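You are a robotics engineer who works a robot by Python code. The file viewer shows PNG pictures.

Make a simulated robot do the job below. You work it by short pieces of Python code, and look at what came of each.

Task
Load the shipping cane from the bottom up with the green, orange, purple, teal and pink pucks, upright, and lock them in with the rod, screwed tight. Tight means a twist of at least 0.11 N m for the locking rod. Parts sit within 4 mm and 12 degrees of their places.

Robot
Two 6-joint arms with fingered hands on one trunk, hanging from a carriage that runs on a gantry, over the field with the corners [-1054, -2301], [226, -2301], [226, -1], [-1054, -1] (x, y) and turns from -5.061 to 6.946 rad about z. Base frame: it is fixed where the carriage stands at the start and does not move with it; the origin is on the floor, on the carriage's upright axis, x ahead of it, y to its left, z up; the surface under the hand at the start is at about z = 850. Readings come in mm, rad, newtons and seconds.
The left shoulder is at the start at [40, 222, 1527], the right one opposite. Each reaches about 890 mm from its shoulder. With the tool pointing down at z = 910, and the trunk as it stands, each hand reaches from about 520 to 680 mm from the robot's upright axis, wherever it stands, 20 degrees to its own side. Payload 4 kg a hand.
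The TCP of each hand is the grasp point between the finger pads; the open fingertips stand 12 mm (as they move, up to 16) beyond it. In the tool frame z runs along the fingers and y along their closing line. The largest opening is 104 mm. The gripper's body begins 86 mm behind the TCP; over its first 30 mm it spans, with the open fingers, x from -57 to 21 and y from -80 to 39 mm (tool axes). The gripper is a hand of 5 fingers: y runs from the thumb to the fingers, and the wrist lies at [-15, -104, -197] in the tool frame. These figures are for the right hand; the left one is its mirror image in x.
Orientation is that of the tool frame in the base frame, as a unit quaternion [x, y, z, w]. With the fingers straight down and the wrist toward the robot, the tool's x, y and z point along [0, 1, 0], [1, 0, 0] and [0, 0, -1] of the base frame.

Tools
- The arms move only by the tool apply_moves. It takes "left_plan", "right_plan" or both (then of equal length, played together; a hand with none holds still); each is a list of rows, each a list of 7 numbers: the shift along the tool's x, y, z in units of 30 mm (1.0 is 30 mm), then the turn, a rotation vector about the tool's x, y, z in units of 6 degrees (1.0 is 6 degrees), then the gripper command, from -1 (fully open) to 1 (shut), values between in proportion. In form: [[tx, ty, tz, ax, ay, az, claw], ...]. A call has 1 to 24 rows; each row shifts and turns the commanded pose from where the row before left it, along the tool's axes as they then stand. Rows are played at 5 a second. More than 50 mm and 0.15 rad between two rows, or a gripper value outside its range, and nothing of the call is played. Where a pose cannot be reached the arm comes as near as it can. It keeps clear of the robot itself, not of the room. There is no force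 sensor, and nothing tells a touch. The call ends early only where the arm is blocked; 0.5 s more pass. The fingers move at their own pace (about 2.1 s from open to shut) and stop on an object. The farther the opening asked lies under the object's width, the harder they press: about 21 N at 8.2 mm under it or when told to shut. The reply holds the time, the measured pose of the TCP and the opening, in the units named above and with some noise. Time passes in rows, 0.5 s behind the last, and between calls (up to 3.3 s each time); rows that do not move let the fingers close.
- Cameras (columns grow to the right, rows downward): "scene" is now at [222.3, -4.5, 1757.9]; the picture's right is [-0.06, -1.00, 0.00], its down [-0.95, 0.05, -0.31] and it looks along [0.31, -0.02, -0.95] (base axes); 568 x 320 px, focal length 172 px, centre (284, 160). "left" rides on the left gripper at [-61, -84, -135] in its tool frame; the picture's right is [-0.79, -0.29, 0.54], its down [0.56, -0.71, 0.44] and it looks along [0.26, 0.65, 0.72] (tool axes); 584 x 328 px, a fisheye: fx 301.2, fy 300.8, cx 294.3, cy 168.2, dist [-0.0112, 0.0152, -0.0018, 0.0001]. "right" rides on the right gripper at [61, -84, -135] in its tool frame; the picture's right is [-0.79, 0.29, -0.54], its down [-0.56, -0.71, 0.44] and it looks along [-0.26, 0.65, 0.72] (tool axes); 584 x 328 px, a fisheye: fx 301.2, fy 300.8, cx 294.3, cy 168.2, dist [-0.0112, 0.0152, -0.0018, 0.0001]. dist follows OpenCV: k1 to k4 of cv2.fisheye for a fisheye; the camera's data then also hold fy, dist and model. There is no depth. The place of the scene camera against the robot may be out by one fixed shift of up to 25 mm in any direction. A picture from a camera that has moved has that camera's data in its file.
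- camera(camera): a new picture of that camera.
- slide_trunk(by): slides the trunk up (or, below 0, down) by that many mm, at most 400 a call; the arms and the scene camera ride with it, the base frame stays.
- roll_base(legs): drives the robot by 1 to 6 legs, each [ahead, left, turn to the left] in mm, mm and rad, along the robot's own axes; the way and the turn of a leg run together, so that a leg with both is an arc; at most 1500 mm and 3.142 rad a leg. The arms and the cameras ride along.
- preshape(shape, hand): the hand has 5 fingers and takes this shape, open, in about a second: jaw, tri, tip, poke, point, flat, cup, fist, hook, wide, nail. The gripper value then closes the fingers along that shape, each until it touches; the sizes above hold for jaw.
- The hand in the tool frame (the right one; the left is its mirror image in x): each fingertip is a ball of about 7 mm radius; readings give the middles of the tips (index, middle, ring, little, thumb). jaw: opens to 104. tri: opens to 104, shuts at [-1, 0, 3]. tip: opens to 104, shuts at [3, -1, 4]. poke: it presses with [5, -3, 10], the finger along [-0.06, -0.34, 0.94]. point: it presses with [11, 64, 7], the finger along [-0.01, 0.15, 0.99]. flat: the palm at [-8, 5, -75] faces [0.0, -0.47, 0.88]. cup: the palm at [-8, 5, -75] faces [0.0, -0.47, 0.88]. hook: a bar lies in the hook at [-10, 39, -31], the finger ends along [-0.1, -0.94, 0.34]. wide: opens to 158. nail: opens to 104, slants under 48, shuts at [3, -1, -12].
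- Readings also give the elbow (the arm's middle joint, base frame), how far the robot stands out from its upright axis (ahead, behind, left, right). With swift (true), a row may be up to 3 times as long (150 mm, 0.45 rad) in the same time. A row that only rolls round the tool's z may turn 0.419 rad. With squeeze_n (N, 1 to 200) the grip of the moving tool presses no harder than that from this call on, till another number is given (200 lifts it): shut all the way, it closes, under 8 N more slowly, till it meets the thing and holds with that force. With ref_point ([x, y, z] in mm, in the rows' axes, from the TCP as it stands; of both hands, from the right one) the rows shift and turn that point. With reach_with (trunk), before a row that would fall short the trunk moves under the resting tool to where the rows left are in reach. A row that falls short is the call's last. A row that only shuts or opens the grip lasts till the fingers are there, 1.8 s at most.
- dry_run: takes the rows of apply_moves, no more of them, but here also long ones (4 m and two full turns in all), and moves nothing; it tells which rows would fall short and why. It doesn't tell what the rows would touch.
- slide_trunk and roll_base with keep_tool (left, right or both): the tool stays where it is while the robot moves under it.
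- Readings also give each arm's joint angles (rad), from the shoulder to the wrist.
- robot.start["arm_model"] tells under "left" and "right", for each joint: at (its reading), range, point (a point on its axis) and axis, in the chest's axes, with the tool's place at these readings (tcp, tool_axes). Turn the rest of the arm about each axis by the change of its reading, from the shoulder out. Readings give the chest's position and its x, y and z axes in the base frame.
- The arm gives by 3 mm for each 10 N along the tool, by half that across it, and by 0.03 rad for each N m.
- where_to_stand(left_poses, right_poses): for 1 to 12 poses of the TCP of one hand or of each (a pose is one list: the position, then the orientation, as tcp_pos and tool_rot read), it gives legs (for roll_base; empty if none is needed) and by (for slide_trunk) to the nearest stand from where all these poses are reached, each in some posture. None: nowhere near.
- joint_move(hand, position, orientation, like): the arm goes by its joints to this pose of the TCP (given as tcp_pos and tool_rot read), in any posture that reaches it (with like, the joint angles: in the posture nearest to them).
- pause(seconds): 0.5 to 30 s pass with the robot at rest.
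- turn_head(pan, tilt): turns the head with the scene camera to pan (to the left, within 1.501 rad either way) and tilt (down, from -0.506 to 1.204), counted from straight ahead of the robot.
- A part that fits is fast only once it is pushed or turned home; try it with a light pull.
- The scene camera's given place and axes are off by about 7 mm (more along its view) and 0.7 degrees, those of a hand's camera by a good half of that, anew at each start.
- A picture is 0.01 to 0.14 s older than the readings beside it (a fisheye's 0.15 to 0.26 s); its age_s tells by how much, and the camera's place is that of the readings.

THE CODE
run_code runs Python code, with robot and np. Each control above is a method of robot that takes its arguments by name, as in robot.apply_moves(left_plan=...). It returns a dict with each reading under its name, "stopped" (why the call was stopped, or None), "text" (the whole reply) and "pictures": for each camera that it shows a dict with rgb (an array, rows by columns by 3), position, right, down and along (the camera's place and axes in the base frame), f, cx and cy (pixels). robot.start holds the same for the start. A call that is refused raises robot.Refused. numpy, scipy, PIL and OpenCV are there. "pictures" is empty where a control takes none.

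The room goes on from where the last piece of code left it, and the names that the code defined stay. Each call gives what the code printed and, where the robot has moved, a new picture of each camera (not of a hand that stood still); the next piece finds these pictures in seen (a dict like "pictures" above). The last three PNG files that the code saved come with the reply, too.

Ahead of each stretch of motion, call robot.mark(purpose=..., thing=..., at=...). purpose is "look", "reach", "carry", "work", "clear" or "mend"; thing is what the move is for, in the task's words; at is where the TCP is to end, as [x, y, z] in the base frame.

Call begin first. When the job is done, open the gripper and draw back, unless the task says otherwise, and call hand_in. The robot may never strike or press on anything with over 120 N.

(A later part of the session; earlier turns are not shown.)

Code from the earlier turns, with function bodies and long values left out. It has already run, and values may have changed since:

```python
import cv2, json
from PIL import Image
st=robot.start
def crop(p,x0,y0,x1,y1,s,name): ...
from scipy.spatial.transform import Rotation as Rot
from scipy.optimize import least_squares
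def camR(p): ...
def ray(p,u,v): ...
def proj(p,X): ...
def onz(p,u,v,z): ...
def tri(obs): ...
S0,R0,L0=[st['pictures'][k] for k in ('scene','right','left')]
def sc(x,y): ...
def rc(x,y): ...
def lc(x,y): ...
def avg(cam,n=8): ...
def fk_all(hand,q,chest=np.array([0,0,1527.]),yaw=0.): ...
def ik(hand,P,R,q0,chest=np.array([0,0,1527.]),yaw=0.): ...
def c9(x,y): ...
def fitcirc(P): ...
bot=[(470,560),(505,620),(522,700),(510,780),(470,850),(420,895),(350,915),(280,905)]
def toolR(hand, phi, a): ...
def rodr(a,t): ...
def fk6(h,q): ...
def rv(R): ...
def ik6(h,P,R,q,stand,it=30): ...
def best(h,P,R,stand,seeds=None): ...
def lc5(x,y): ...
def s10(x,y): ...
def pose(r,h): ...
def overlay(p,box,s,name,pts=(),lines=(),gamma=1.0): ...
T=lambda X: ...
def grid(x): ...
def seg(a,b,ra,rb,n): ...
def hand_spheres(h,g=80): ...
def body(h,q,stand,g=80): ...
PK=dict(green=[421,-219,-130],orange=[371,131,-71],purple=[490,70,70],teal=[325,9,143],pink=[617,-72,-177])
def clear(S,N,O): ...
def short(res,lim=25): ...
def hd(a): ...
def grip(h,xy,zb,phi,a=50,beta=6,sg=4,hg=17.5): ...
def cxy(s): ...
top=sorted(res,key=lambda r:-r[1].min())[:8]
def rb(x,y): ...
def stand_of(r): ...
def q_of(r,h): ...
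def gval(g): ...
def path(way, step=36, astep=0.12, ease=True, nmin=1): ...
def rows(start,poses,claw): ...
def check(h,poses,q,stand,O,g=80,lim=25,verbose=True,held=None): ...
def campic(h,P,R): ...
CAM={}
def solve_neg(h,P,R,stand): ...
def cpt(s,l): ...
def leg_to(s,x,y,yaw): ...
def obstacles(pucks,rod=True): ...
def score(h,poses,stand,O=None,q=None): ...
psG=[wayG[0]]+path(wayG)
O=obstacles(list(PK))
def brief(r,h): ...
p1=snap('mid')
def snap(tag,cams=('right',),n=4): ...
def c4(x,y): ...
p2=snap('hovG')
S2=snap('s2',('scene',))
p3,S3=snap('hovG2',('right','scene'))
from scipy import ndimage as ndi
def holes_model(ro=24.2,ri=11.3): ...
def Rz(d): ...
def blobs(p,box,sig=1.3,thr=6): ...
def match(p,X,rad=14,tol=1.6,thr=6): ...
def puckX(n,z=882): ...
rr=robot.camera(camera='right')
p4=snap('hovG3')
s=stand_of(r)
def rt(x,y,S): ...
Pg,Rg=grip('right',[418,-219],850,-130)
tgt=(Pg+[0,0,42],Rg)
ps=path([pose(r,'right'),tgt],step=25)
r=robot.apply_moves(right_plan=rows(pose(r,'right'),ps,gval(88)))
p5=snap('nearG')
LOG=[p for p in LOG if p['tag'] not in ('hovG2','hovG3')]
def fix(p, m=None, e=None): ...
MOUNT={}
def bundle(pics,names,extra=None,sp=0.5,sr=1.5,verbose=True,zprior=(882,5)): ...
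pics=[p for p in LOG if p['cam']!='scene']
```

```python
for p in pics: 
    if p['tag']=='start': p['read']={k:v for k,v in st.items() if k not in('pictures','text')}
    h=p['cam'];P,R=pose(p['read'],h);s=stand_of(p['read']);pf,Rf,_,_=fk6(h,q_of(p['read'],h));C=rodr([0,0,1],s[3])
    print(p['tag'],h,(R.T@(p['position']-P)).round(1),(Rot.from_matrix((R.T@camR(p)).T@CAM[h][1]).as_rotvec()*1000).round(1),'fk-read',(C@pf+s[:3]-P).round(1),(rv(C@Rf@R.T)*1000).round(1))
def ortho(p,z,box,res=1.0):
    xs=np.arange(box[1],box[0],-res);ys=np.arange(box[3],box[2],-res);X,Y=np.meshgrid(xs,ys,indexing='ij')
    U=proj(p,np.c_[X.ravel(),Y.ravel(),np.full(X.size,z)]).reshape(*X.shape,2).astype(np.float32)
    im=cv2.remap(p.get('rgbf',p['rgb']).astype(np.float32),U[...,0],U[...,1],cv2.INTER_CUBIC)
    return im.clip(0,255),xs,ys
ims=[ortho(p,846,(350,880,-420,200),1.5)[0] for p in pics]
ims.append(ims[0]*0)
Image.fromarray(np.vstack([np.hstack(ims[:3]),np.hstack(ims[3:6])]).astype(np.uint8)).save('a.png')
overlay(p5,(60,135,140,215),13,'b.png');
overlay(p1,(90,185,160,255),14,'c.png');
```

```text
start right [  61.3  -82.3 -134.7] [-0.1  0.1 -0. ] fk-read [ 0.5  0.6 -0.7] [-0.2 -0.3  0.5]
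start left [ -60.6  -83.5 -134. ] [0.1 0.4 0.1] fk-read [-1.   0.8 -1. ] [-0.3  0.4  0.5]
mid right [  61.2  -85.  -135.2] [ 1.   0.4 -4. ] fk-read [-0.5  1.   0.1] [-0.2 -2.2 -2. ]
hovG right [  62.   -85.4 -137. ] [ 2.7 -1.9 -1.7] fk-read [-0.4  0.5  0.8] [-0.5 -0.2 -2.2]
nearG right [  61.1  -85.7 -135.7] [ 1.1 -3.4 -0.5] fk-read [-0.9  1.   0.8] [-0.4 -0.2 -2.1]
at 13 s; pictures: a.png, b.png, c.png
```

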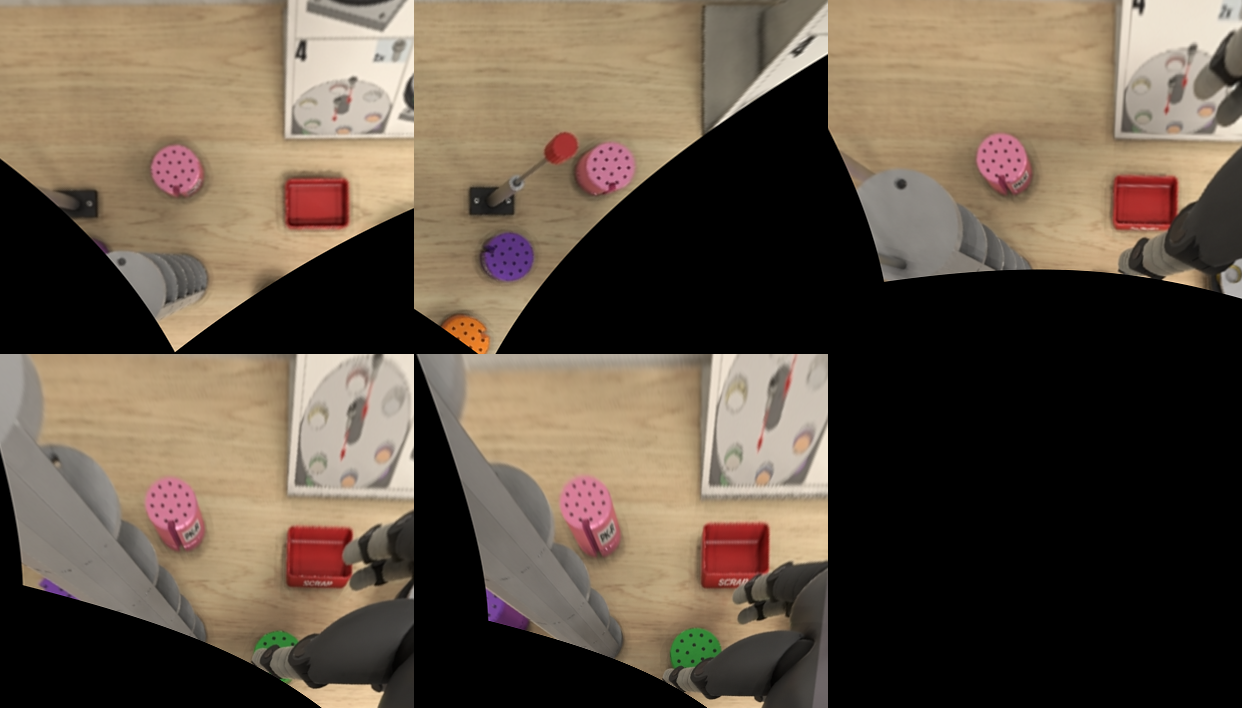

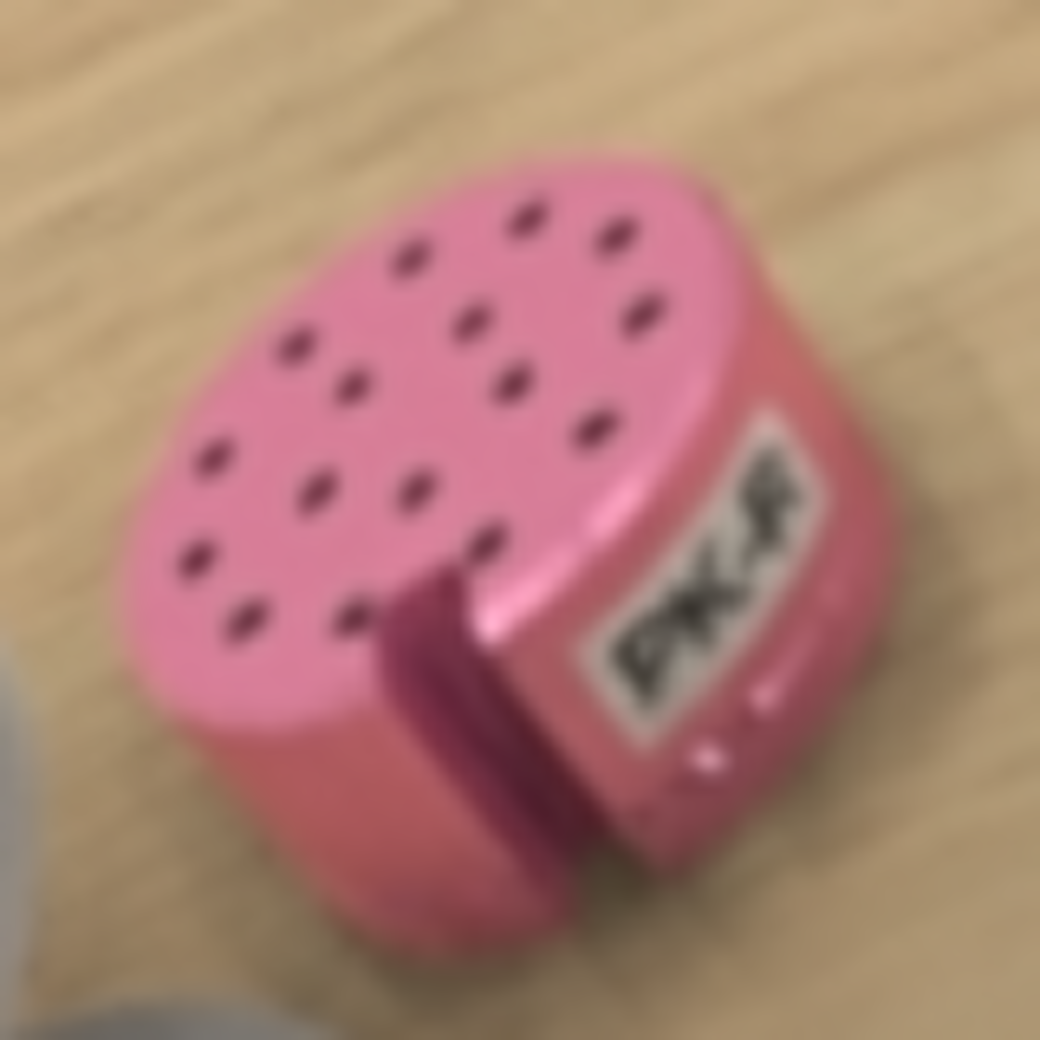

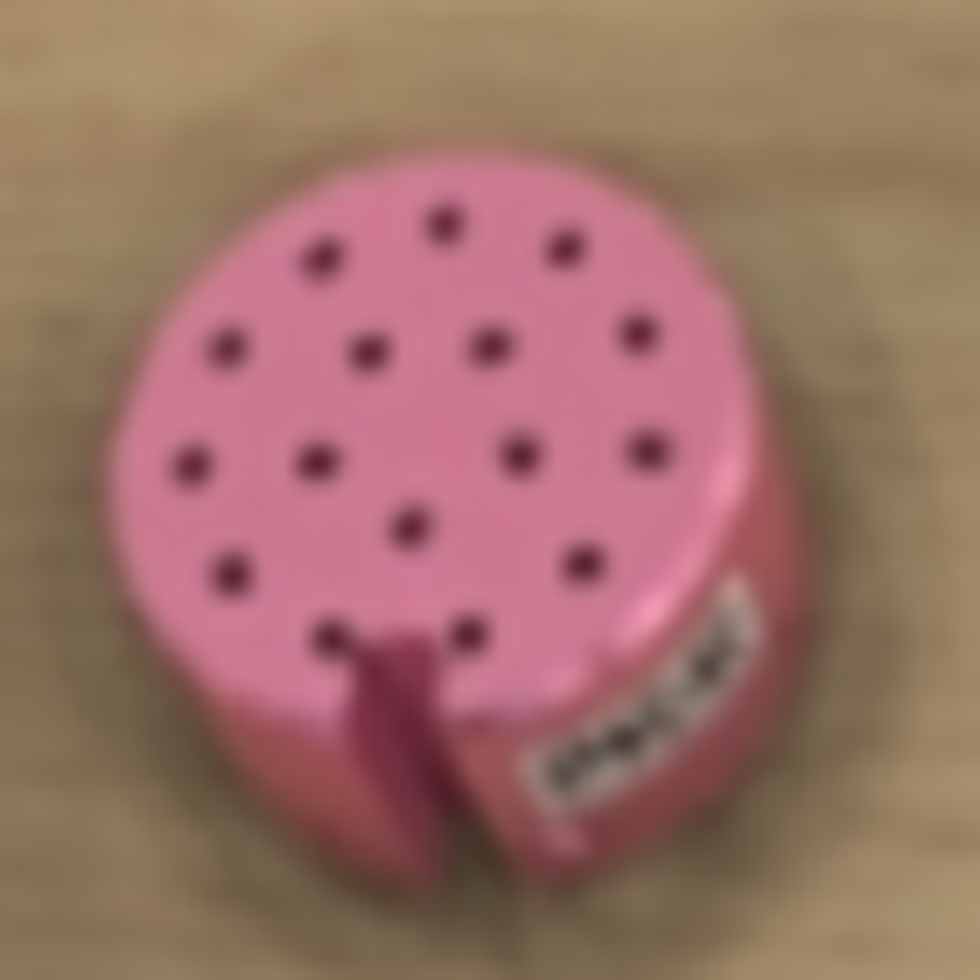

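```python
r=robot.pause(seconds=0.5);brief(r,'right')
p6=snap('nearG2')
p6['obs']={'pink':match(p6,puckX('pink'),rad=12),'green':match(p6,puckX('green'),rad=16,tol=2.5)}
for p in (p5,p6):
    print(p['position'],p['along'],p['right'],[np.mean([u for i,u in v],0) for v in p['obs'].values()],[len(v) for v in p['obs'].values()])
```

```text
None t 13.9 right [410.7, -223.6, 911.9] [0.872, 0.353, 0.315, -0.128] gap 88.5 q [-0.681, -0.124, 0.0, 1.997, -0.799, -0.571, 1.857] stand [   6.     -82.2   1407.2      0.414]
[ 322.5 -190.1 1055.3] [ 0.639 -0.283 -0.716] [-0.485 -0.87  -0.088] [array([ 91.571, 166.649]), array([279.472, 248.284])] [16, 12]
[ 322.2 -190.4 1055.3] [ 0.638 -0.282 -0.716] [-0.484 -0.871 -0.088] [array([ 88.051, 161.42 ]), array([281.1  , 243.631])] [16, 14]
at 14 s; pictures: scene
```

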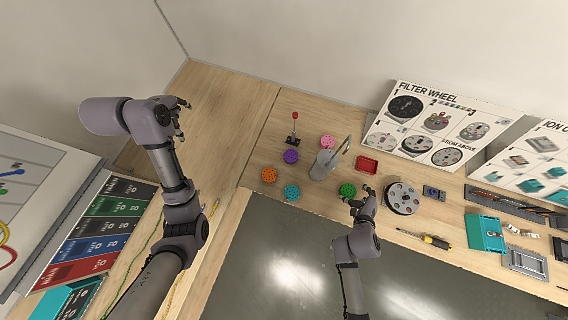

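```python
LOG=[p for p in LOG if p['tag']!='nearG']
def tex_match(pa,pb,z,box,res=1.0,win=22,srch=9,stepw=30,thr=0.72,bad=()):
    A,xs,ys=ortho(pa,z,box,res);B,_,_=ortho(pb,z,box,res)
    def prep(I):
        g=I.mean(2);ok=(I[...,0]>I[...,2]*1.22)&(I[...,1]>I[...,0]*0.68)&(I[...,1]<I[...,0]*0.93)&(g>50)
        return (ndi.gaussian_filter(g,1.2)-ndi.gaussian_filter(g,6)).astype(np.float32),ok
    a,oa=prep(A);b,ob=prep(B);out=[];w=win;W=win+srch
    for i in range(W,a.shape[0]-W,stepw):
        for j in range(W,a.shape[1]-W,stepw):
            if not(oa[i-W:i+W+1,j-W:j+W+1].all() and ob[i-W:i+W+1,j-W:j+W+1].all()): continue
            C=cv2.matchTemplate(b[i-W:i+W+1,j-W:j+W+1],a[i-w:i+w+1,j-w:j+w+1],cv2.TM_CCOEFF_NORMED);y,x=np.unravel_index(C.argmax(),C.shape)
            if C[y,x]<thr or not(0<y<2*srch and 0<x<2*srch): continue
            cy=-(C[y-1,x]-2*C[y,x]+C[y+1,x]);cx=-(C[y,x-1]-2*C[y,x]+C[y,x+1])
            dy=.5*(C[y+1,x]-C[y-1,x])/cy;dx=.5*(C[y,x+1]-C[y,x-1])/cx
            Xa=np.array([xs[i],ys[j],z]);Xb=Xa-np.array([y+dy-srch,x+dx-srch,0])*res
            out.append((proj(pa,Xa)[0],proj(pb,Xb)[0],np.sqrt(np.array([cy,cx])/max(1-C[y,x],0.05))/res,Xb-Xa))
    return out
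pics=[p for p in LOG if p['cam']!='scene'];print([(p['tag'],p['cam']) for p in pics])
TM={}
for i,j in ((0,1),(0,2),(0,3),(0,4),(1,4),(2,4),(3,4),(2,3)):
    TM[i,j]=tex_match(pics[i],pics[j],848,(380,870,-330,220),stepw=16,win=20)
    print(i,j,len(TM[i,j]),np.median([t[3] for t in TM[i,j]],0) if TM[i,j] else None)
def rays(p,U):
    U=np.atleast_2d(U)
    x=(U[:,0]-p['cx'])/p['f'];y=(U[:,1]-p['cy'])/p.get('fy',p['f'])
    if p.get('model')=='fisheye':
        td=np.maximum(np.hypot(x,y),1e-9);k=p['dist'];t=td
        for i in range(6): t=td/(1+k[0]*t**2+k[1]*t**4+k[2]*t**6+k[3]*t**8)
        d=np.c_[np.sin(t)*x/td,np.sin(t)*y/td,np.cos(t)]
    else: d=np.c_[x,y,np.ones(len(x))]
    d=d@camR(p).T;return d/np.linalg.norm(d,axis=1)[:,None]
def onzs(p,U,z):
    d=rays(p,U);return p['position']+d*((z-p['position'][2])/d[:,2])[:,None]
def texres(F,z,TM):
    out=[]
    for (i,j),ms in TM.items():
        if not ms: continue
        d=(onzs(F[i],[m[0] for m in ms],z)-onzs(F[j],[m[1] for m in ms],z))[:,:2]*np.array([m[2] for m in ms])*2.5
        out.append((d/(1+(d/2)**2)**0.25).ravel())
    return np.concatenate(out)
def bundle(pics,names,extra=None,verbose=True,zprior=(880,8)):
    n=len(pics);SP=np.array([p.get('sig',(0.6,2.))[0] for p in pics])[:,None];SR=np.array([p.get('sig',(0.6,2.))[1] for p in pics])[:,None]
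    def un(x): return x[:6],x[6:12],x[12:15],x[15:15+3*len(names)].reshape(-1,3),x[15+3*len(names):15+3*len(names)+6*n].reshape(-1,6),x[15+3*len(names)+6*n:]
    def f(x):
        mr,ml,g,pk,E,ex=un(x);H=holes_model(g[1],g[2]);res=[mr[:3]/2.5,mr[3:]/4,ml[:3]/2.5,ml[3:]/4,[(g[0]-zprior[0])/zprior[1]],(E[:,:3]/SP).ravel(),(E[:,3:]/SR).ravel()];F=[]
        for p,e in zip(pics,E):
            q=fix(p,mr if p['cam']=='right' else ml,e);F.append(q)
            for nm,ms in p['obs'].items():
                if nm in names and len(ms):
                    k=pk[names.index(nm)];X=H[[i for i,u in ms]]@Rz(k[2]).T+[k[0],k[1],g[0]]
                    d=(proj(q,X)-np.array([u for i,u in ms])).ravel()/0.15
                    res.append(d/(1+(d/2)**2)**0.25)
        if extra: res.append(extra[1](ex,F,g,pk))
        return np.concatenate([np.ravel(a) for a in res])
    x0=np.r_[MOUNT.get('right',np.zeros(6)),MOUNT.get('left',np.zeros(6)),880,24.3,11.2,np.ravel([PK[k] for k in names]),np.zeros(6*n),extra[0] if extra else []]
    s=least_squares(f,x0,x_scale='jac');sd=np.sqrt(np.diag(np.linalg.pinv(s.jac.T@s.jac)));a=un(s.x);b=un(sd)
    if verbose:
        print('rms',np.sqrt(np.mean(s.fun**2)),'mountR',a[0].round(1),b[0].round(1),'\nmountL',a[1].round(1),b[1].round(1),'\ng',a[2],b[2])
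        for k,v,w in zip(names,a[3],b[3]): print(k,v.round(1),w.round(1))
        print('E',a[4].round(1));print('extra',a[5].round(2),b[5].round(2))
    return a
p1['sig']=p2['sig']=(8,30)
a=bundle(pics,['pink','green','purple','orange'],extra=([848.],lambda ex,F,g,pk:texres(F,ex[0],TM)))
```

```text
[('start', 'right'), ('start', 'left'), ('mid', 'right'), ('hovG', 'right'), ('nearG2', 'right')]
0 1 272 [ 4.777 -3.357  0.   ]
0 2 203 [ 3.386 -2.299  0.   ]
0 3 187 [-2.515 -4.284  0.   ]
0 4 172 [-0.815 -3.035  0.   ]
1 4 114 [-3.886  0.971  0.   ]
2 4 145 [-2.268 -0.107  0.   ]
3 4 171 [2.412 1.55  0.   ]
2 3 204 [-4.96  -1.655  0.   ]
rms 0.46393211242133897 mountR [-6.2 -1.4 -1.4 -9.7 -3.9  3.7] [1.7 1.  1.9 1.5 1.9 2.1] 
mountL [ 5.8  2.8  0.2 -5.5  2.2  1.8] [1.5 1.1 1.7 2.2 2.1 2.3] 
g [887.583  23.772  10.9  ] [2.258 0.117 0.062]
pink [ 609.8  -68.4 -177.2] [1.5 1.2 0.2]
green [ 417.9 -210.7 -130.8] [1.4 1.7 0.2]
purple [485.8  69.9  69.8] [1.4 1.  0.2]
orange [370.  130.2 -71. ] [1.4 1.  0.3]
E [[ -0.1  -0.1   0.    0.1   0.4  -1.1]
 [ -0.2  -0.2  -0.3   0.3   1.5   0.2]
 [  2.6  -0.6   4.2 -15.   12.3  19. ]
 [  3.9   0.    4.3 -19.3   8.8  18.6]
 [  0.3   0.3   0.1   1.6   0.7   0.7]]
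extra [855.06] [2.38]
at 14 s; pictures: none, as the robot has not moved
```

```python
def circ(c,r_,n=(0,0,1),N=73,a0=0,a1=360):
    n=np.array(n,float)/np.linalg.norm(n);u=np.array([1.,0,0]);u=u-n*(u@n);u/=np.linalg.norm(u);v=np.cross(n,u);t=np.radians(np.linspace(a0,a1,N))
    return np.array(c)+r_*(np.outer(np.cos(t),u)+np.outer(np.sin(t),v))
NOM={'right':np.array([61,-84,-135.]),'left':np.array([-61,-84,-135.])}
def toolpose_from_cam(p):
    U,_,Vt=np.linalg.svd(camR(p));Rc=U@Vt;R=Rc@CAMR[p['cam']].T;return p['position']-R@NOM[p['cam']],R
def orth(M):
    U,_,Vt=np.linalg.svd(M);return U@Vt
CAMR={'right':orth(CAM['right'][1]),'left':orth(CAM['left'][1])}
print(CAMR)
def tipcirc(p,m):
    P,R=toolpose_from_cam(p);q=fix(p,m);L=[]
    for i in (0,1,4):
        c=P+R@np.array(p['read'][p['cam']+'_fingertips'][i]);L.append(circ(c,7,c-q['position']))
    return q,L
def show_tips(p,ms,box,s,name):
    x0,y0,x1,y1=box;im=overlay(p,box,s,name,gamma=0.8)
    for m,col in ms:
        q,L=tipcirc(p,m)
        for X in L: cv2.polylines(im,[(((proj(q,X)-[x0,y0]+.5)*s-.5)*16).round().astype(np.int32)],False,col,1,cv2.LINE_AA,4)
    Image.fromarray(im).save(name)
show_tips(p6,[(np.zeros(6),(255,0,0)),(a[0],(0,255,255))],(225,125,355,328),5,'a.png')
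pl=snap('leftnow',('left',));LOG.pop()
show_tips(pl,[(np.zeros(6),(255,0,0)),(a[1],(0,255,255))],(230,125,360,328),5,'b.png')
```

```text
{'right': array([[-0.788, -0.56 , -0.256],
       [ 0.29 , -0.704,  0.648],
       [-0.544,  0.436,  0.717]]), 'left': array([[-0.789,  0.557,  0.258],
       [-0.288, -0.707,  0.646],
       [ 0.542,  0.436,  0.719]])}
at 14 s; pictures: a.png, b.png
```

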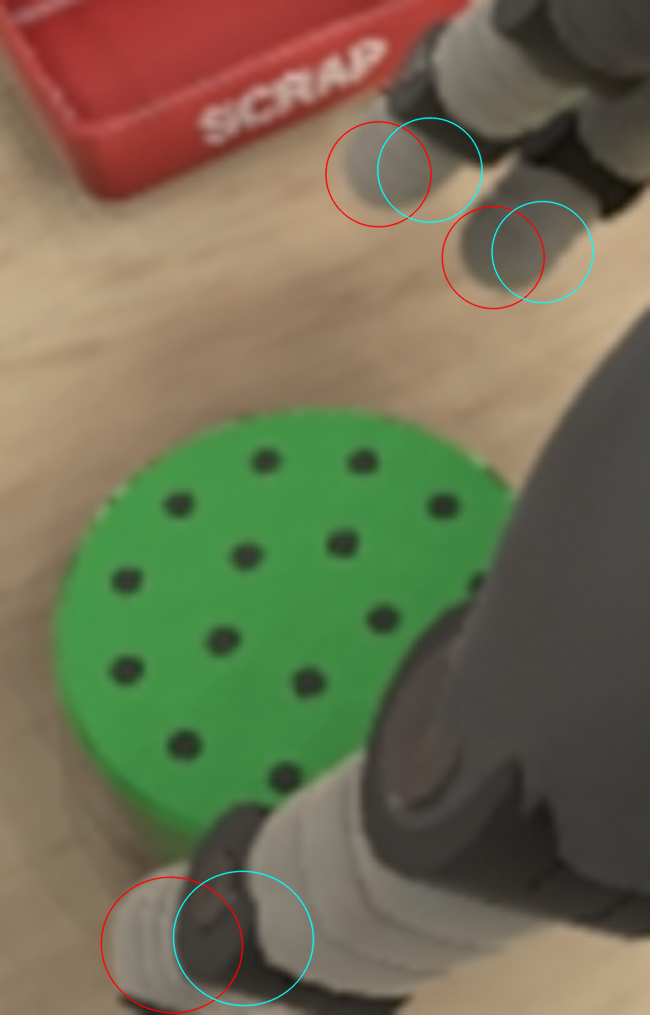

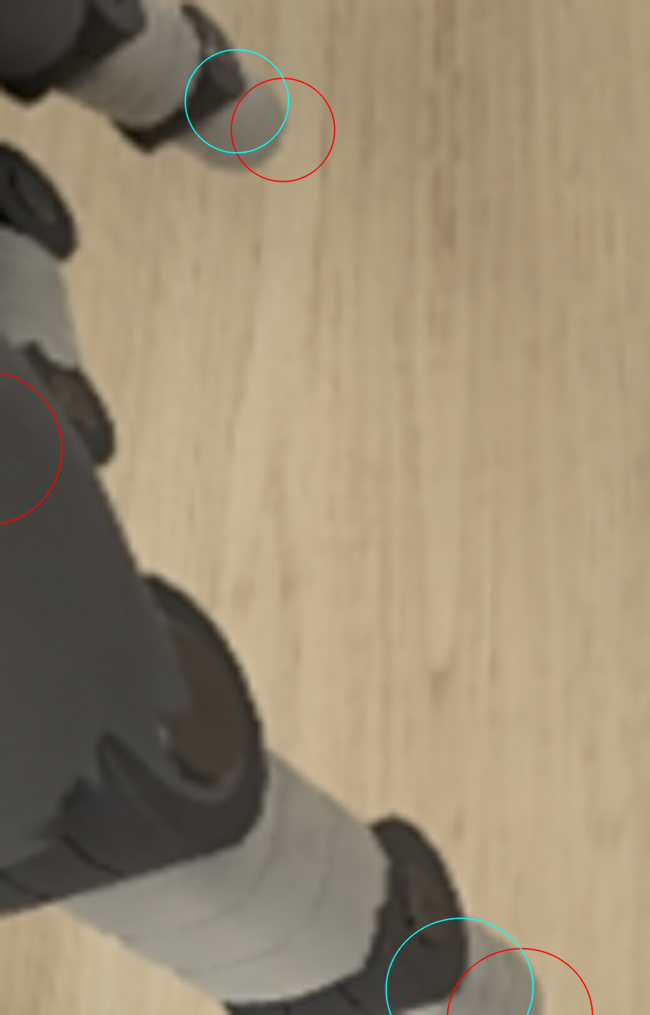

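```python
def z5(x,y,b): return np.array([b[0]+(x+.5)/5-.5,b[1]+(y+.5)/5-.5])
TIPOBS=[(p6,0,z5(396,158,(225,125)),(.5,.5)),(p6,1,z5(512,240,(225,125)),(.5,.5)),(p6,4,z5(181,935,(225,125)),(1.5,3)),(pl,0,z5(236,118,(230,125)),(.5,.5)),(pl,4,z5(470,997,(230,125)),(1.5,3))]
def tipres(mr,ml,dl):
    out=[]
    for p,i,u,sg in TIPOBS:
        P,R=toolpose_from_cam(p);q=fix(p,mr if p['cam']=='right' else ml)
        c=P+R@(np.array(p['read'][p['cam']+'_fingertips'][i])-[0,0,dl])
        out.append((proj(q,c)[0]-u)/np.hypot(sg,0.7))
    return np.r_[np.ravel(out),(dl-1)/1.5]
def bundle(pics,names,extra=None,verbose=True):
    n=len(pics);SP=np.array([p.get('sig',(0.6,2.))[0] for p in pics])[:,None];SR=np.array([p.get('sig',(0.6,2.))[1] for p in pics])[:,None]
    def un(x): return x[:6],x[6:12],x[12:16],x[16:16+3*len(names)].reshape(-1,3),x[16+3*len(names):16+3*len(names)+6*n].reshape(-1,6),x[16+3*len(names)+6*n:]
    def f(x):
        mr,ml,g,pk,E,ex=un(x);H=holes_model(g[1],g[2]);res=[mr[:3]/2.5,mr[3:]/4,ml[:3]/2.5,ml[3:]/4,[(g[0]-882)/6,(g[1]-24)/0.2],(E[:,:3]/SP).ravel(),(E[:,3:]/SR).ravel(),tipres(mr,ml,g[3])];F=[]
        for p,e in zip(pics,E):
            q=fix(p,mr if p['cam']=='right' else ml,e);F.append(q)
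            for nm,ms in p['obs'].items():
                if nm in names and len(ms):
                    k=pk[names.index(nm)];X=H[[i for i,u in ms]]@Rz(k[2]).T+[k[0],k[1],g[0]]
                    d=(proj(q,X)-np.array([u for i,u in ms])).ravel()/0.2
                    res.append(d/(1+(d/2)**2)**0.25)
        if extra: res.append(extra[1](ex,F,g,pk))
        return np.concatenate([np.ravel(a) for a in res])
    x0=np.r_[MOUNT.get('right',np.zeros(6)),MOUNT.get('left',np.zeros(6)),882,24.1,11.1,1,np.ravel([PK[k] for k in names]),np.zeros(6*n),extra[0] if extra else []]
    s=least_squares(f,x0,x_scale='jac');sd=np.sqrt(np.diag(np.linalg.pinv(s.jac.T@s.jac)));a=un(s.x);b=un(sd)
    if verbose:
        print('rms',np.sqrt(np.mean(s.fun**2)),'mountR',a[0].round(1),b[0].round(1),'\nmountL',a[1].round(1),b[1].round(1),'\ng',a[2],b[2])
        for k,v,w in zip(names,a[3],b[3]): print(k,v.round(1),w.round(1))
        print('E',a[4].round(1));print('extra',a[5].round(2),b[5].round(2));print('tips',tipres(a[0],a[1],a[2][3]).round(1))
    return a
a=bundle(pics,['pink','green','purple','orange'],extra=([850.],lambda ex,F,g,pk:0.6*texres(F,ex[0],TM)))
```

```text
rms 0.30290859441769813 mountR [ -1.6  -0.1   1.  -10.6  -3.1   4.5] [0.7 0.6 1.4 1.4 1.8 1.7] 
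mountL [ 5.   1.1  1.  -4.2  3.7  3.2] [0.7 0.7 1.3 2.  2.  2. ] 
g [882.329  24.057  11.032   0.136] [1.454 0.064 0.051 1.   ]
pink [ 612.5  -72.  -177.3] [1.2 0.6 0.1]
green [ 418.1 -215.7 -130.9] [1.  0.8 0.2]
purple [487.3  68.1  69.7] [1.  0.6 0.3]
orange [370.2 129.3 -71.1] [1.  0.6 0.4]
E [[ -0.7  -0.2   0.3   0.5   1.2  -1.5]
 [ -0.3   0.2  -0.4   0.6   1.9   0.6]
 [  3.   -0.2   4.8 -15.1  12.3  18.5]
 [  4.7  -0.5   5.  -19.7   8.4  17.8]
 [  0.9  -0.    0.    1.1   0.2  -0.2]]
extra [849.4] [1.51]
tips [-0.3 -0.  -0.4  0.2  1.6  0.   0.7 -0.9 -0.5  0.7 -0.6]
at 14 s; pictures: none, as the robot has not moved
```

```python
MOUNT={'right':a[0].copy(),'left':a[1].copy()};HM=holes_model(24.03,11.02)
for n,v in zip(['pink','green','purple','orange'],a[3]): PK[n]=list(v)
F=[fix(p,None,e) for p,e in zip(pics,a[4])];FR,FL,F1,F2,F6=F
print('hole',tri([(FR,*c9(52,267)),(F1,*c4(128,545))]))
zt=tri([(FR,*c9(52,267)),(F1,*c4(128,545))])[0][2]
print(fitcirc([onz(FR,*c9(*p),zt) for p in top]) if False else '')
topR=[(10,145),(90,183),(160,255),(205,340),(230,450),(228,560),(200,660),(150,735)]
print(fitcirc([onz(FR,*c9(*p),zt) for p in topR]))
top1=[(5,555),(60,515),(135,497),(200,510),(255,565),(283,630),(285,710),(272,780),(200,880)]
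print(fitcirc([onz(F1,*c4(*p),zt) for p in top1]),onz(F1,*c4(62,848),zt))
print(fitcirc([onz(FR,*c9(*p),851) for p in bot]))
overlay(F2,(0,150,190,328),6,'a.png',gamma=0.8);overlay(F6,(0,110,170,328),5,'b.png',gamma=0.8);overlay(F1,(0,215,150,328),8,'c.png',gamma=0.8);
```

```text
hole (array([ 484.574,  -71.192, 1053.348]), [array([-0.163, -0.031]), array([ 0.231, -0.06 ])])

(array([456.738, -73.178]), np.float64(38.318421315953856))
(array([456.064, -71.623]), np.float64(38.135226867724725)) [ 431.022  -70.925 1053.348]
(array([455.971, -70.687]), np.float64(38.51391737218193))
at 14 s; pictures: a.png, b.png, c.png
```

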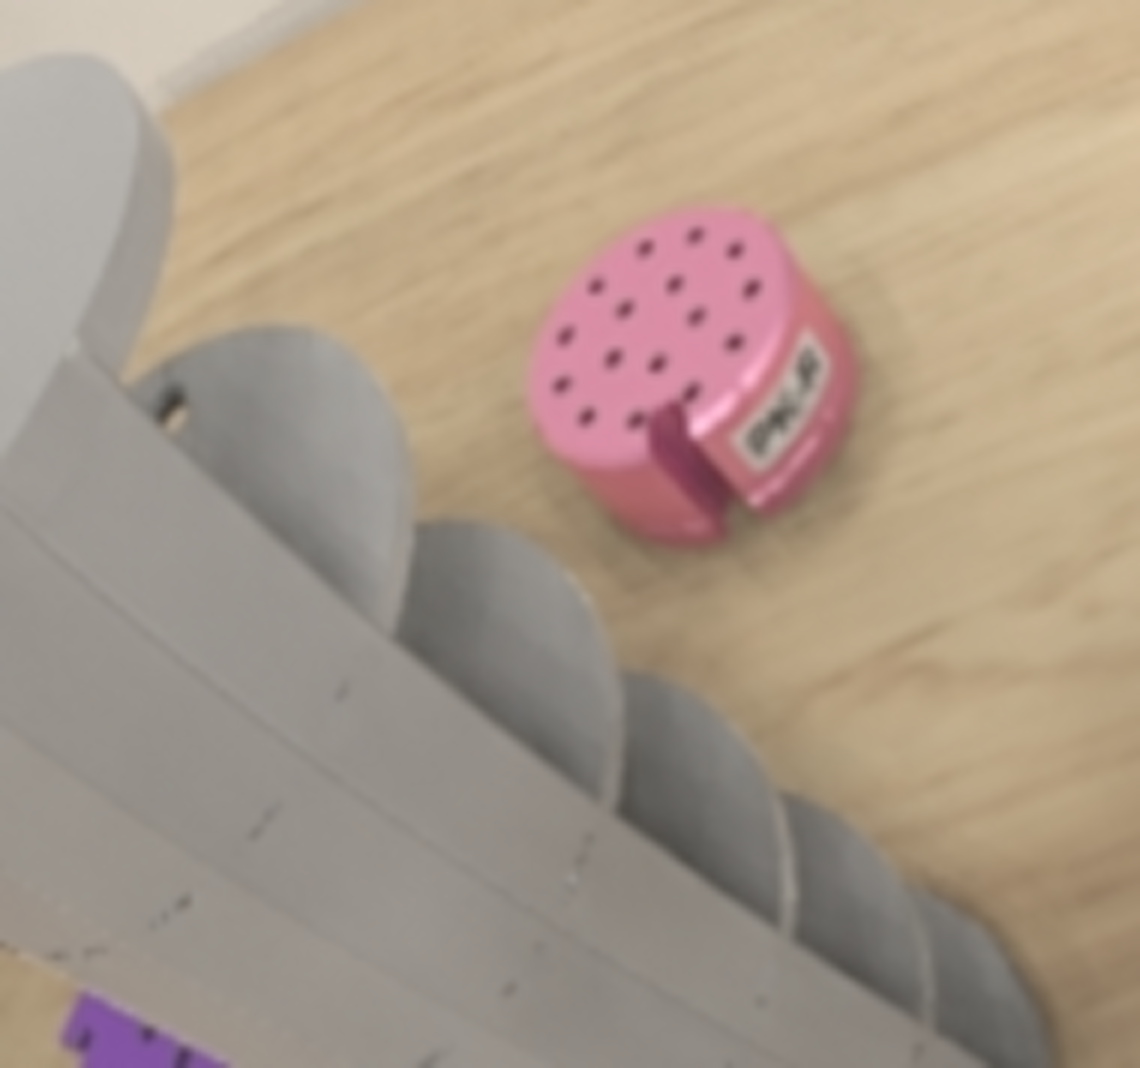

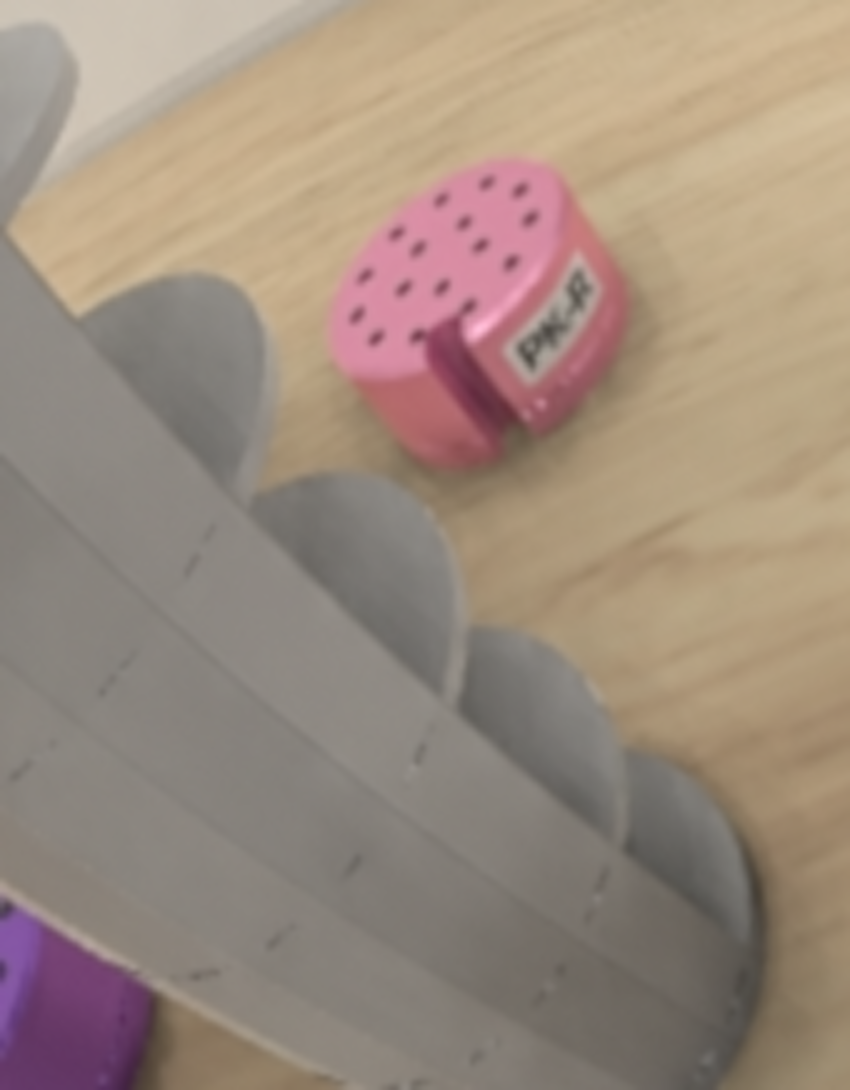

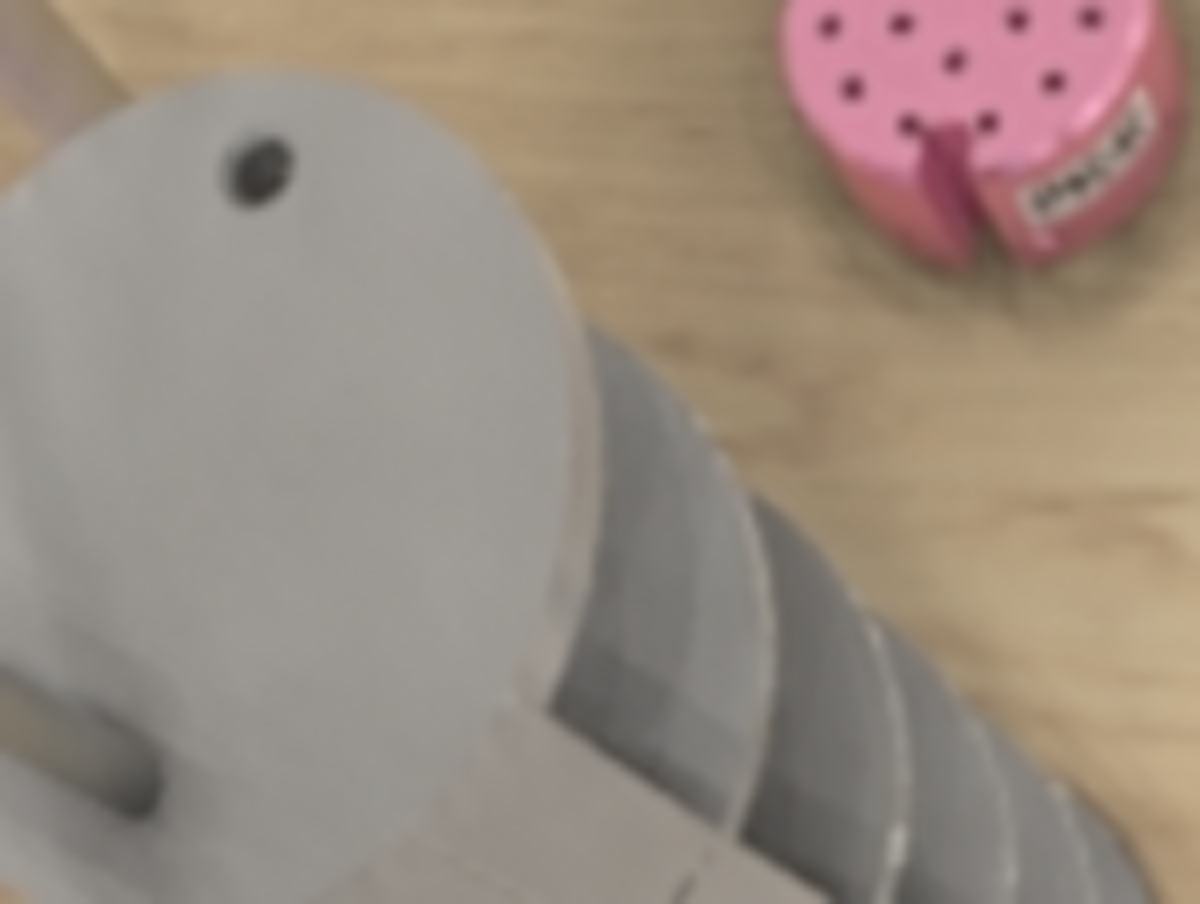

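```python
def zb(box,s): return lambda pts:np.array([[box[0]+(x+.5)/s-.5,box[1]+(y+.5)/s-.5] for x,y in pts])
za,zb6,zc=zb((0,150),6),zb((0,110),5),zb((0,215),8)
# top-edge points of each shelf (0 = bottom ... 5 = top plate)
EO=[(F2,5,za([(10,66),(70,53),(120,75),(138,130),(125,220),(85,315)])),
(F2,4,za([(180,352),(270,326),(345,345),(395,430),(405,500),(385,600)])),
(F2,3,za([(430,521),(490,522),(560,565),(608,660),(612,720),(598,790)])),
(F2,2,za([(640,674),(700,700),(760,775),(778,850),(778,915)])),
(F2,1,za([(800,793),(860,830),(910,905),(922,1000)])),
(F6,4,zb6([(10,32),(45,23),(68,55),(50,130),(15,190)])),
(F6,3,zb6([(100,305),(180,273),(245,290),(266,350),(255,425),(235,485)])),
(F6,2,zb6([(280,485),(340,472),(420,510),(452,590),(446,680)])),
(F6,1,zb6([(485,628),(550,648),(600,715),(616,790),(612,835)])),
(F6,0,zb6([(640,750),(700,790),(742,870),(748,920)])),
(F1,5,zc([(20,185),(150,100),(280,70),(420,110),(520,230),(568,380),(555,540)])),
(F1,4,zc([(690,410),(748,540),(760,660),(725,810)])),
(F1,3,zc([(860,610),(893,720),(890,840)])),
(FR,5,np.array([c9(*p) for p in topR]))]
def cane_res(x,EO):
    out=[]
    for p,k,U in EO:
        X=onzs(p,U,x[3+k]);out.append(np.hypot(X[:,0]-x[0],X[:,1]-x[1])-x[2])
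    return np.concatenate(out)
s=least_squares(lambda x:cane_res(x,EO),[456,-72,38.2,857,895,933,971,1009,1053]);print(s.x,np.diff(s.x[3:]),np.sqrt(np.mean(s.fun**2)))
CN=s.x.copy()
def cane_lines(c=None,th=2.5):
    c=CN if c is None else c
    L=[(circ([c[0],c[1],z],c[2]),(255,0,0)) for z in c[3:9]]+[(circ([c[0],c[1],z-(th if i<5 else 8)],c[2]),(0,255,255)) for i,z in enumerate(c[3:9])]
    return L
L=cane_lines()+[(circ([c[0],c[1],849.5],c[2]),(255,255,0)) for c in [CN]]+[(circ([*PK['pink'][:2],z],33.4),(0,0,255)) for z in (882.3,850)]
overlay(F2,(0,150,190,328),6,'a.png',lines=L,gamma=0.8);overlay(F6,(0,110,170,328),5,'b.png',lines=L,gamma=0.8);
print('hole4',onzs(F2,za([(172,407)]),CN[7]))
print('wall edge',[onzs(F6,zb6([p]),z) for p,z in (((243,503),CN[6]),((452,706),CN[5]),((619,848),CN[4]))],onzs(F2,za([(78,345)]),CN[8]))
print('notch',onzs(F1,zb((90,185),14)([(355,640),(437,635),(347,715),(440,715)]),882.3)-[*PK['pink'][:2],0])
print('hole d',onzs(F1,zc([(224,178),(294,165),(272,137),(245,210)]),CN[8]))
```

```text
[ 457.218  -71.544   37.499  855.46   893.964  933.035  972.05  1010.451 1052.948] [38.504 39.071 39.015 38.401 42.497] 0.6930340383838033
hole4 [[ 486.722  -71.354 1010.451]]
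wall edge [array([[ 440.026, -107.801,  972.05 ]]), array([[ 440.412, -107.415,  933.035]]), array([[ 440.991, -106.847,  893.964]])] [[ 441.583 -106.529 1052.948]]
notch [[-23.365   3.367 882.3  ]
 [-22.697  -4.949 882.3  ]
 [-31.313   3.044 882.3  ]
 [-31.141  -6.365 882.3  ]]
hole d [[ 483.706  -67.396 1052.948]
 [ 485.399  -74.837 1052.948]
 [ 487.976  -71.516 1052.948]
 [ 480.801  -70.752 1052.948]]
at 14 s; pictures: a.png, b.png
```

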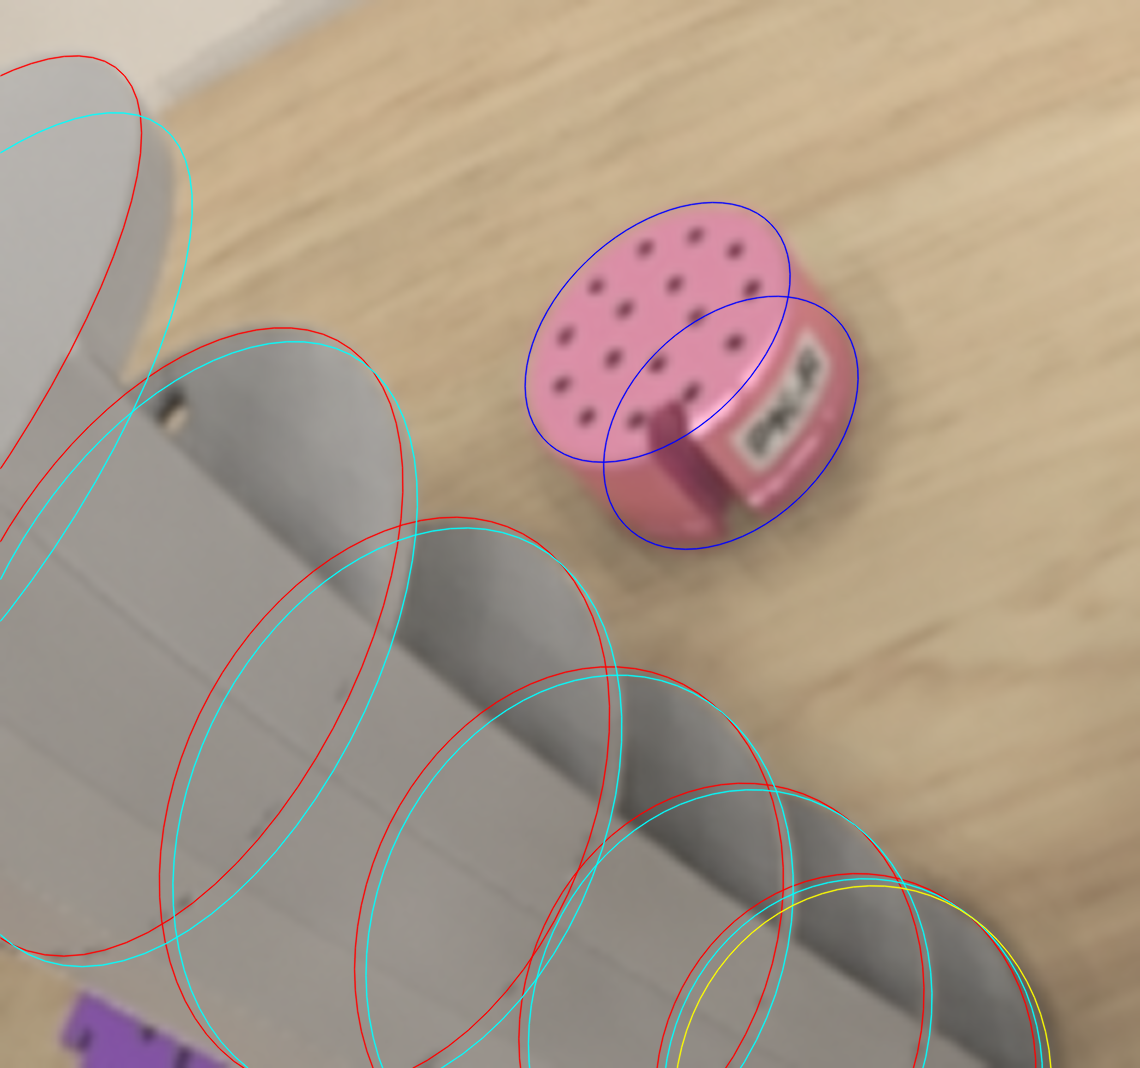

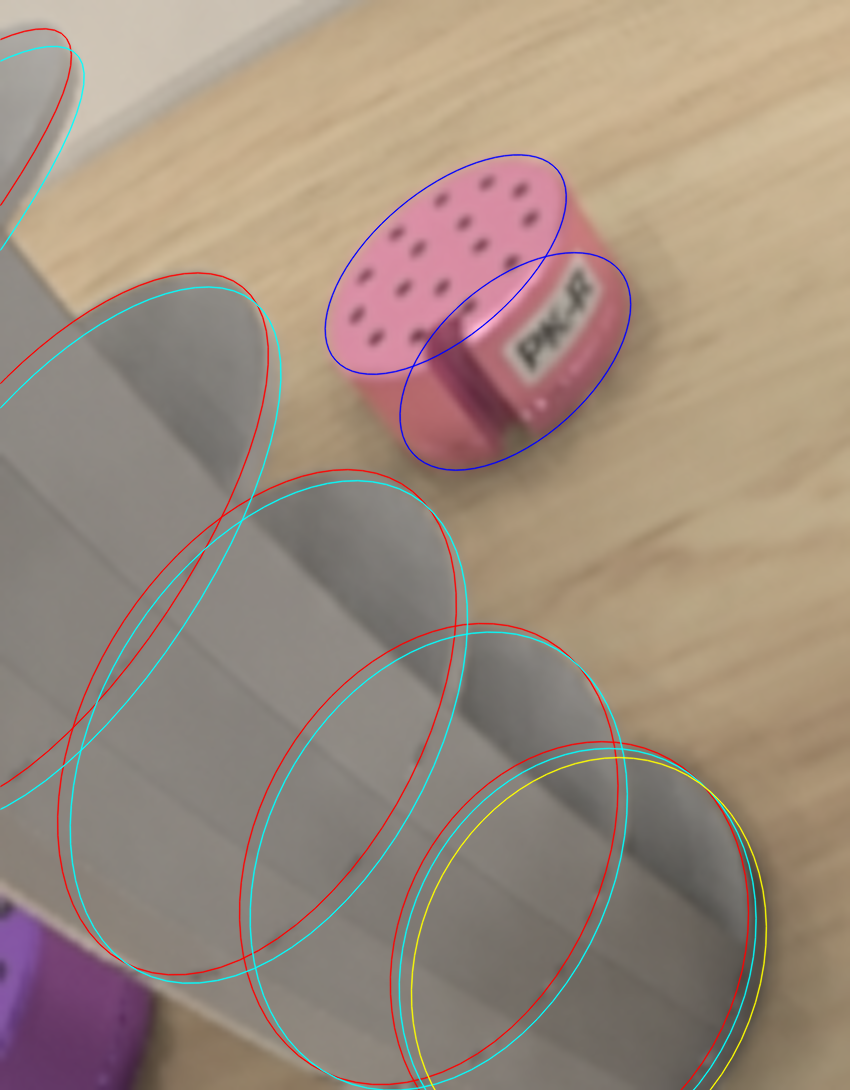

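```python
CANE=[456.8,-71.6,0.5]
def cur(h):
    p=robot.camera(camera=h)['pictures'][h];p['cam']=h;return toolpose_from_cam(p)
def go(h,way,claw,hold=2,step=36,astep=0.12,O=None,g=80,held=None,dry=False,post=(),**kw):
    global r
    c=cur(h);ps=path([c]+list(way),step=step,astep=astep)
    if O is not None: check(h,ps,q_of(r,h),stand_of(r),O,g=g,held=held,verbose=2 if dry else 1)
    cl=claw(len(ps)) if callable(claw) else claw
    R_=rows(c,ps,cl);last=R_[-1][6]
    for c_ in post: R_.append([0,0,0,0,0,0,float(c_)]);last=float(c_)
    R_+=[[0,0,0,0,0,0,last]]*hold
    if dry: 
        print(robot.dry_run(**{h+'_plan':R_[:24]})['text']);return
    for i in range(0,len(R_),24):
        r=robot.apply_moves(**{h+'_plan':R_[i:i+24]},**kw)
        if r['stopped']: break
    c=cur(h);print('stopped',r['stopped'],'t',r['time'],'err',(c[0]-way[-1][0]).round(1),(rv(c[1]@way[-1][1].T)*1000).round(1),'P',c[0].round(1),'gap',r[h+'_finger_gap'],'q',q_of(r,h))
    tail=r['text'].split('head pan, tilt')[1].split('\n',1)
    if len(tail)>1: print(tail[1])
Pg,Rg=grip('right',PK['green'],850,PK['green'][2],beta=0,sg=3,hg=17)
print(cur('right')[0],Pg)
go('right',[(Pg+[0,0,22],Rg),(Pg,Rg)],gval(86),step=18,O=obstacles(list(PK)),g=86)
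p7=snap('atG')
def fitpuck(p,c0,R0,free='full',rad=16,tol=2.5,thr=15):
    # pose of a puck's top face from its holes; p corrected picture
    ms=match(p,HM@R0.T+c0,rad=rad,tol=tol,thr=thr)
    for it in range(2):
        I=[i for i,u in ms];U=np.array([u for i,u in ms])
        def mk(x):
            if free=='flat': return c0+[x[0],x[1],0],Rz(x[2])@R0
            if free=='flatz': return c0+[x[0],x[1],x[3]],Rz(x[2])@R0
            return c0+x[:3],Rot.from_rotvec(np.radians(x[3:6])).as_matrix()@R0
        s=least_squares(lambda x:(proj(p,HM[I]@mk(x)[1].T+mk(x)[0])-U).ravel(),np.zeros({'flat':3,'flatz':4,'full':6}[free]),loss='soft_l1',f_scale=0.15)
        c,R=mk(s.x)
        if it==0: ms=match(p,HM@R.T+c,rad=1.5,tol=0.5,thr=thr)
    print(free,len(I),'rms',np.sqrt(np.mean(s.fun**2)).round(2),'c',c.round(2),'yaw',np.degrees(np.arctan2(R[1,0],R[0,0])).round(2),'tilt',np.degrees(R[:2,2]).round(2))
    return c,R
for fr in ('flat','flatz','full'): c,R=fitpuck(fix(p7),np.array([*PK['green'][:2],882.3]),Rz(PK['green'][2]),fr)
overlay(fix(p7),(190,110,400,328),5,'a.png',[(HM@R.T+c,(255,0,0))]);print(r['right_fingertips'])
```

```text
[ 408.881 -223.012  912.384] [ 414.845 -219.399  869.298]
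4 rows; joint margin 0.3 err 0.0 q [-0.64 -0.03  1.82 -0.86 -0.44  1.99] {'table': (3.2, 'middle', 3), 'green': (4.1, 'ring', 2)}
stopped None t 15.3 err [ 4.6  1.7 -0.4] [ 2.8 -2.3 -0.8] P [ 419.4 -217.7  868.9] gap 86.6 q [-0.635 -0.031  1.819 -0.857 -0.445  1.988]
flat 11 rms 0.1 c [ 418.81 -214.05  882.3 ] yaw -131.14 tilt [0. 0.]
flatz 11 rms 0.09 c [ 418.93 -214.08  882.13] yaw -131.15 tilt [0. 0.]
full 12 rms 0.15 c [ 419.15 -214.14  881.79] yaw -131.19 tilt [-0.27  0.14]
[[9.8, 50.4, 4.4], [-9.5, 49.1, 4.2], [-26.2, -6.9, -54.6], [-41.9, -9.9, -61.7], [0.3, -49.6, 3.2]]
at 15 s; pictures: scene, right, a.png
```

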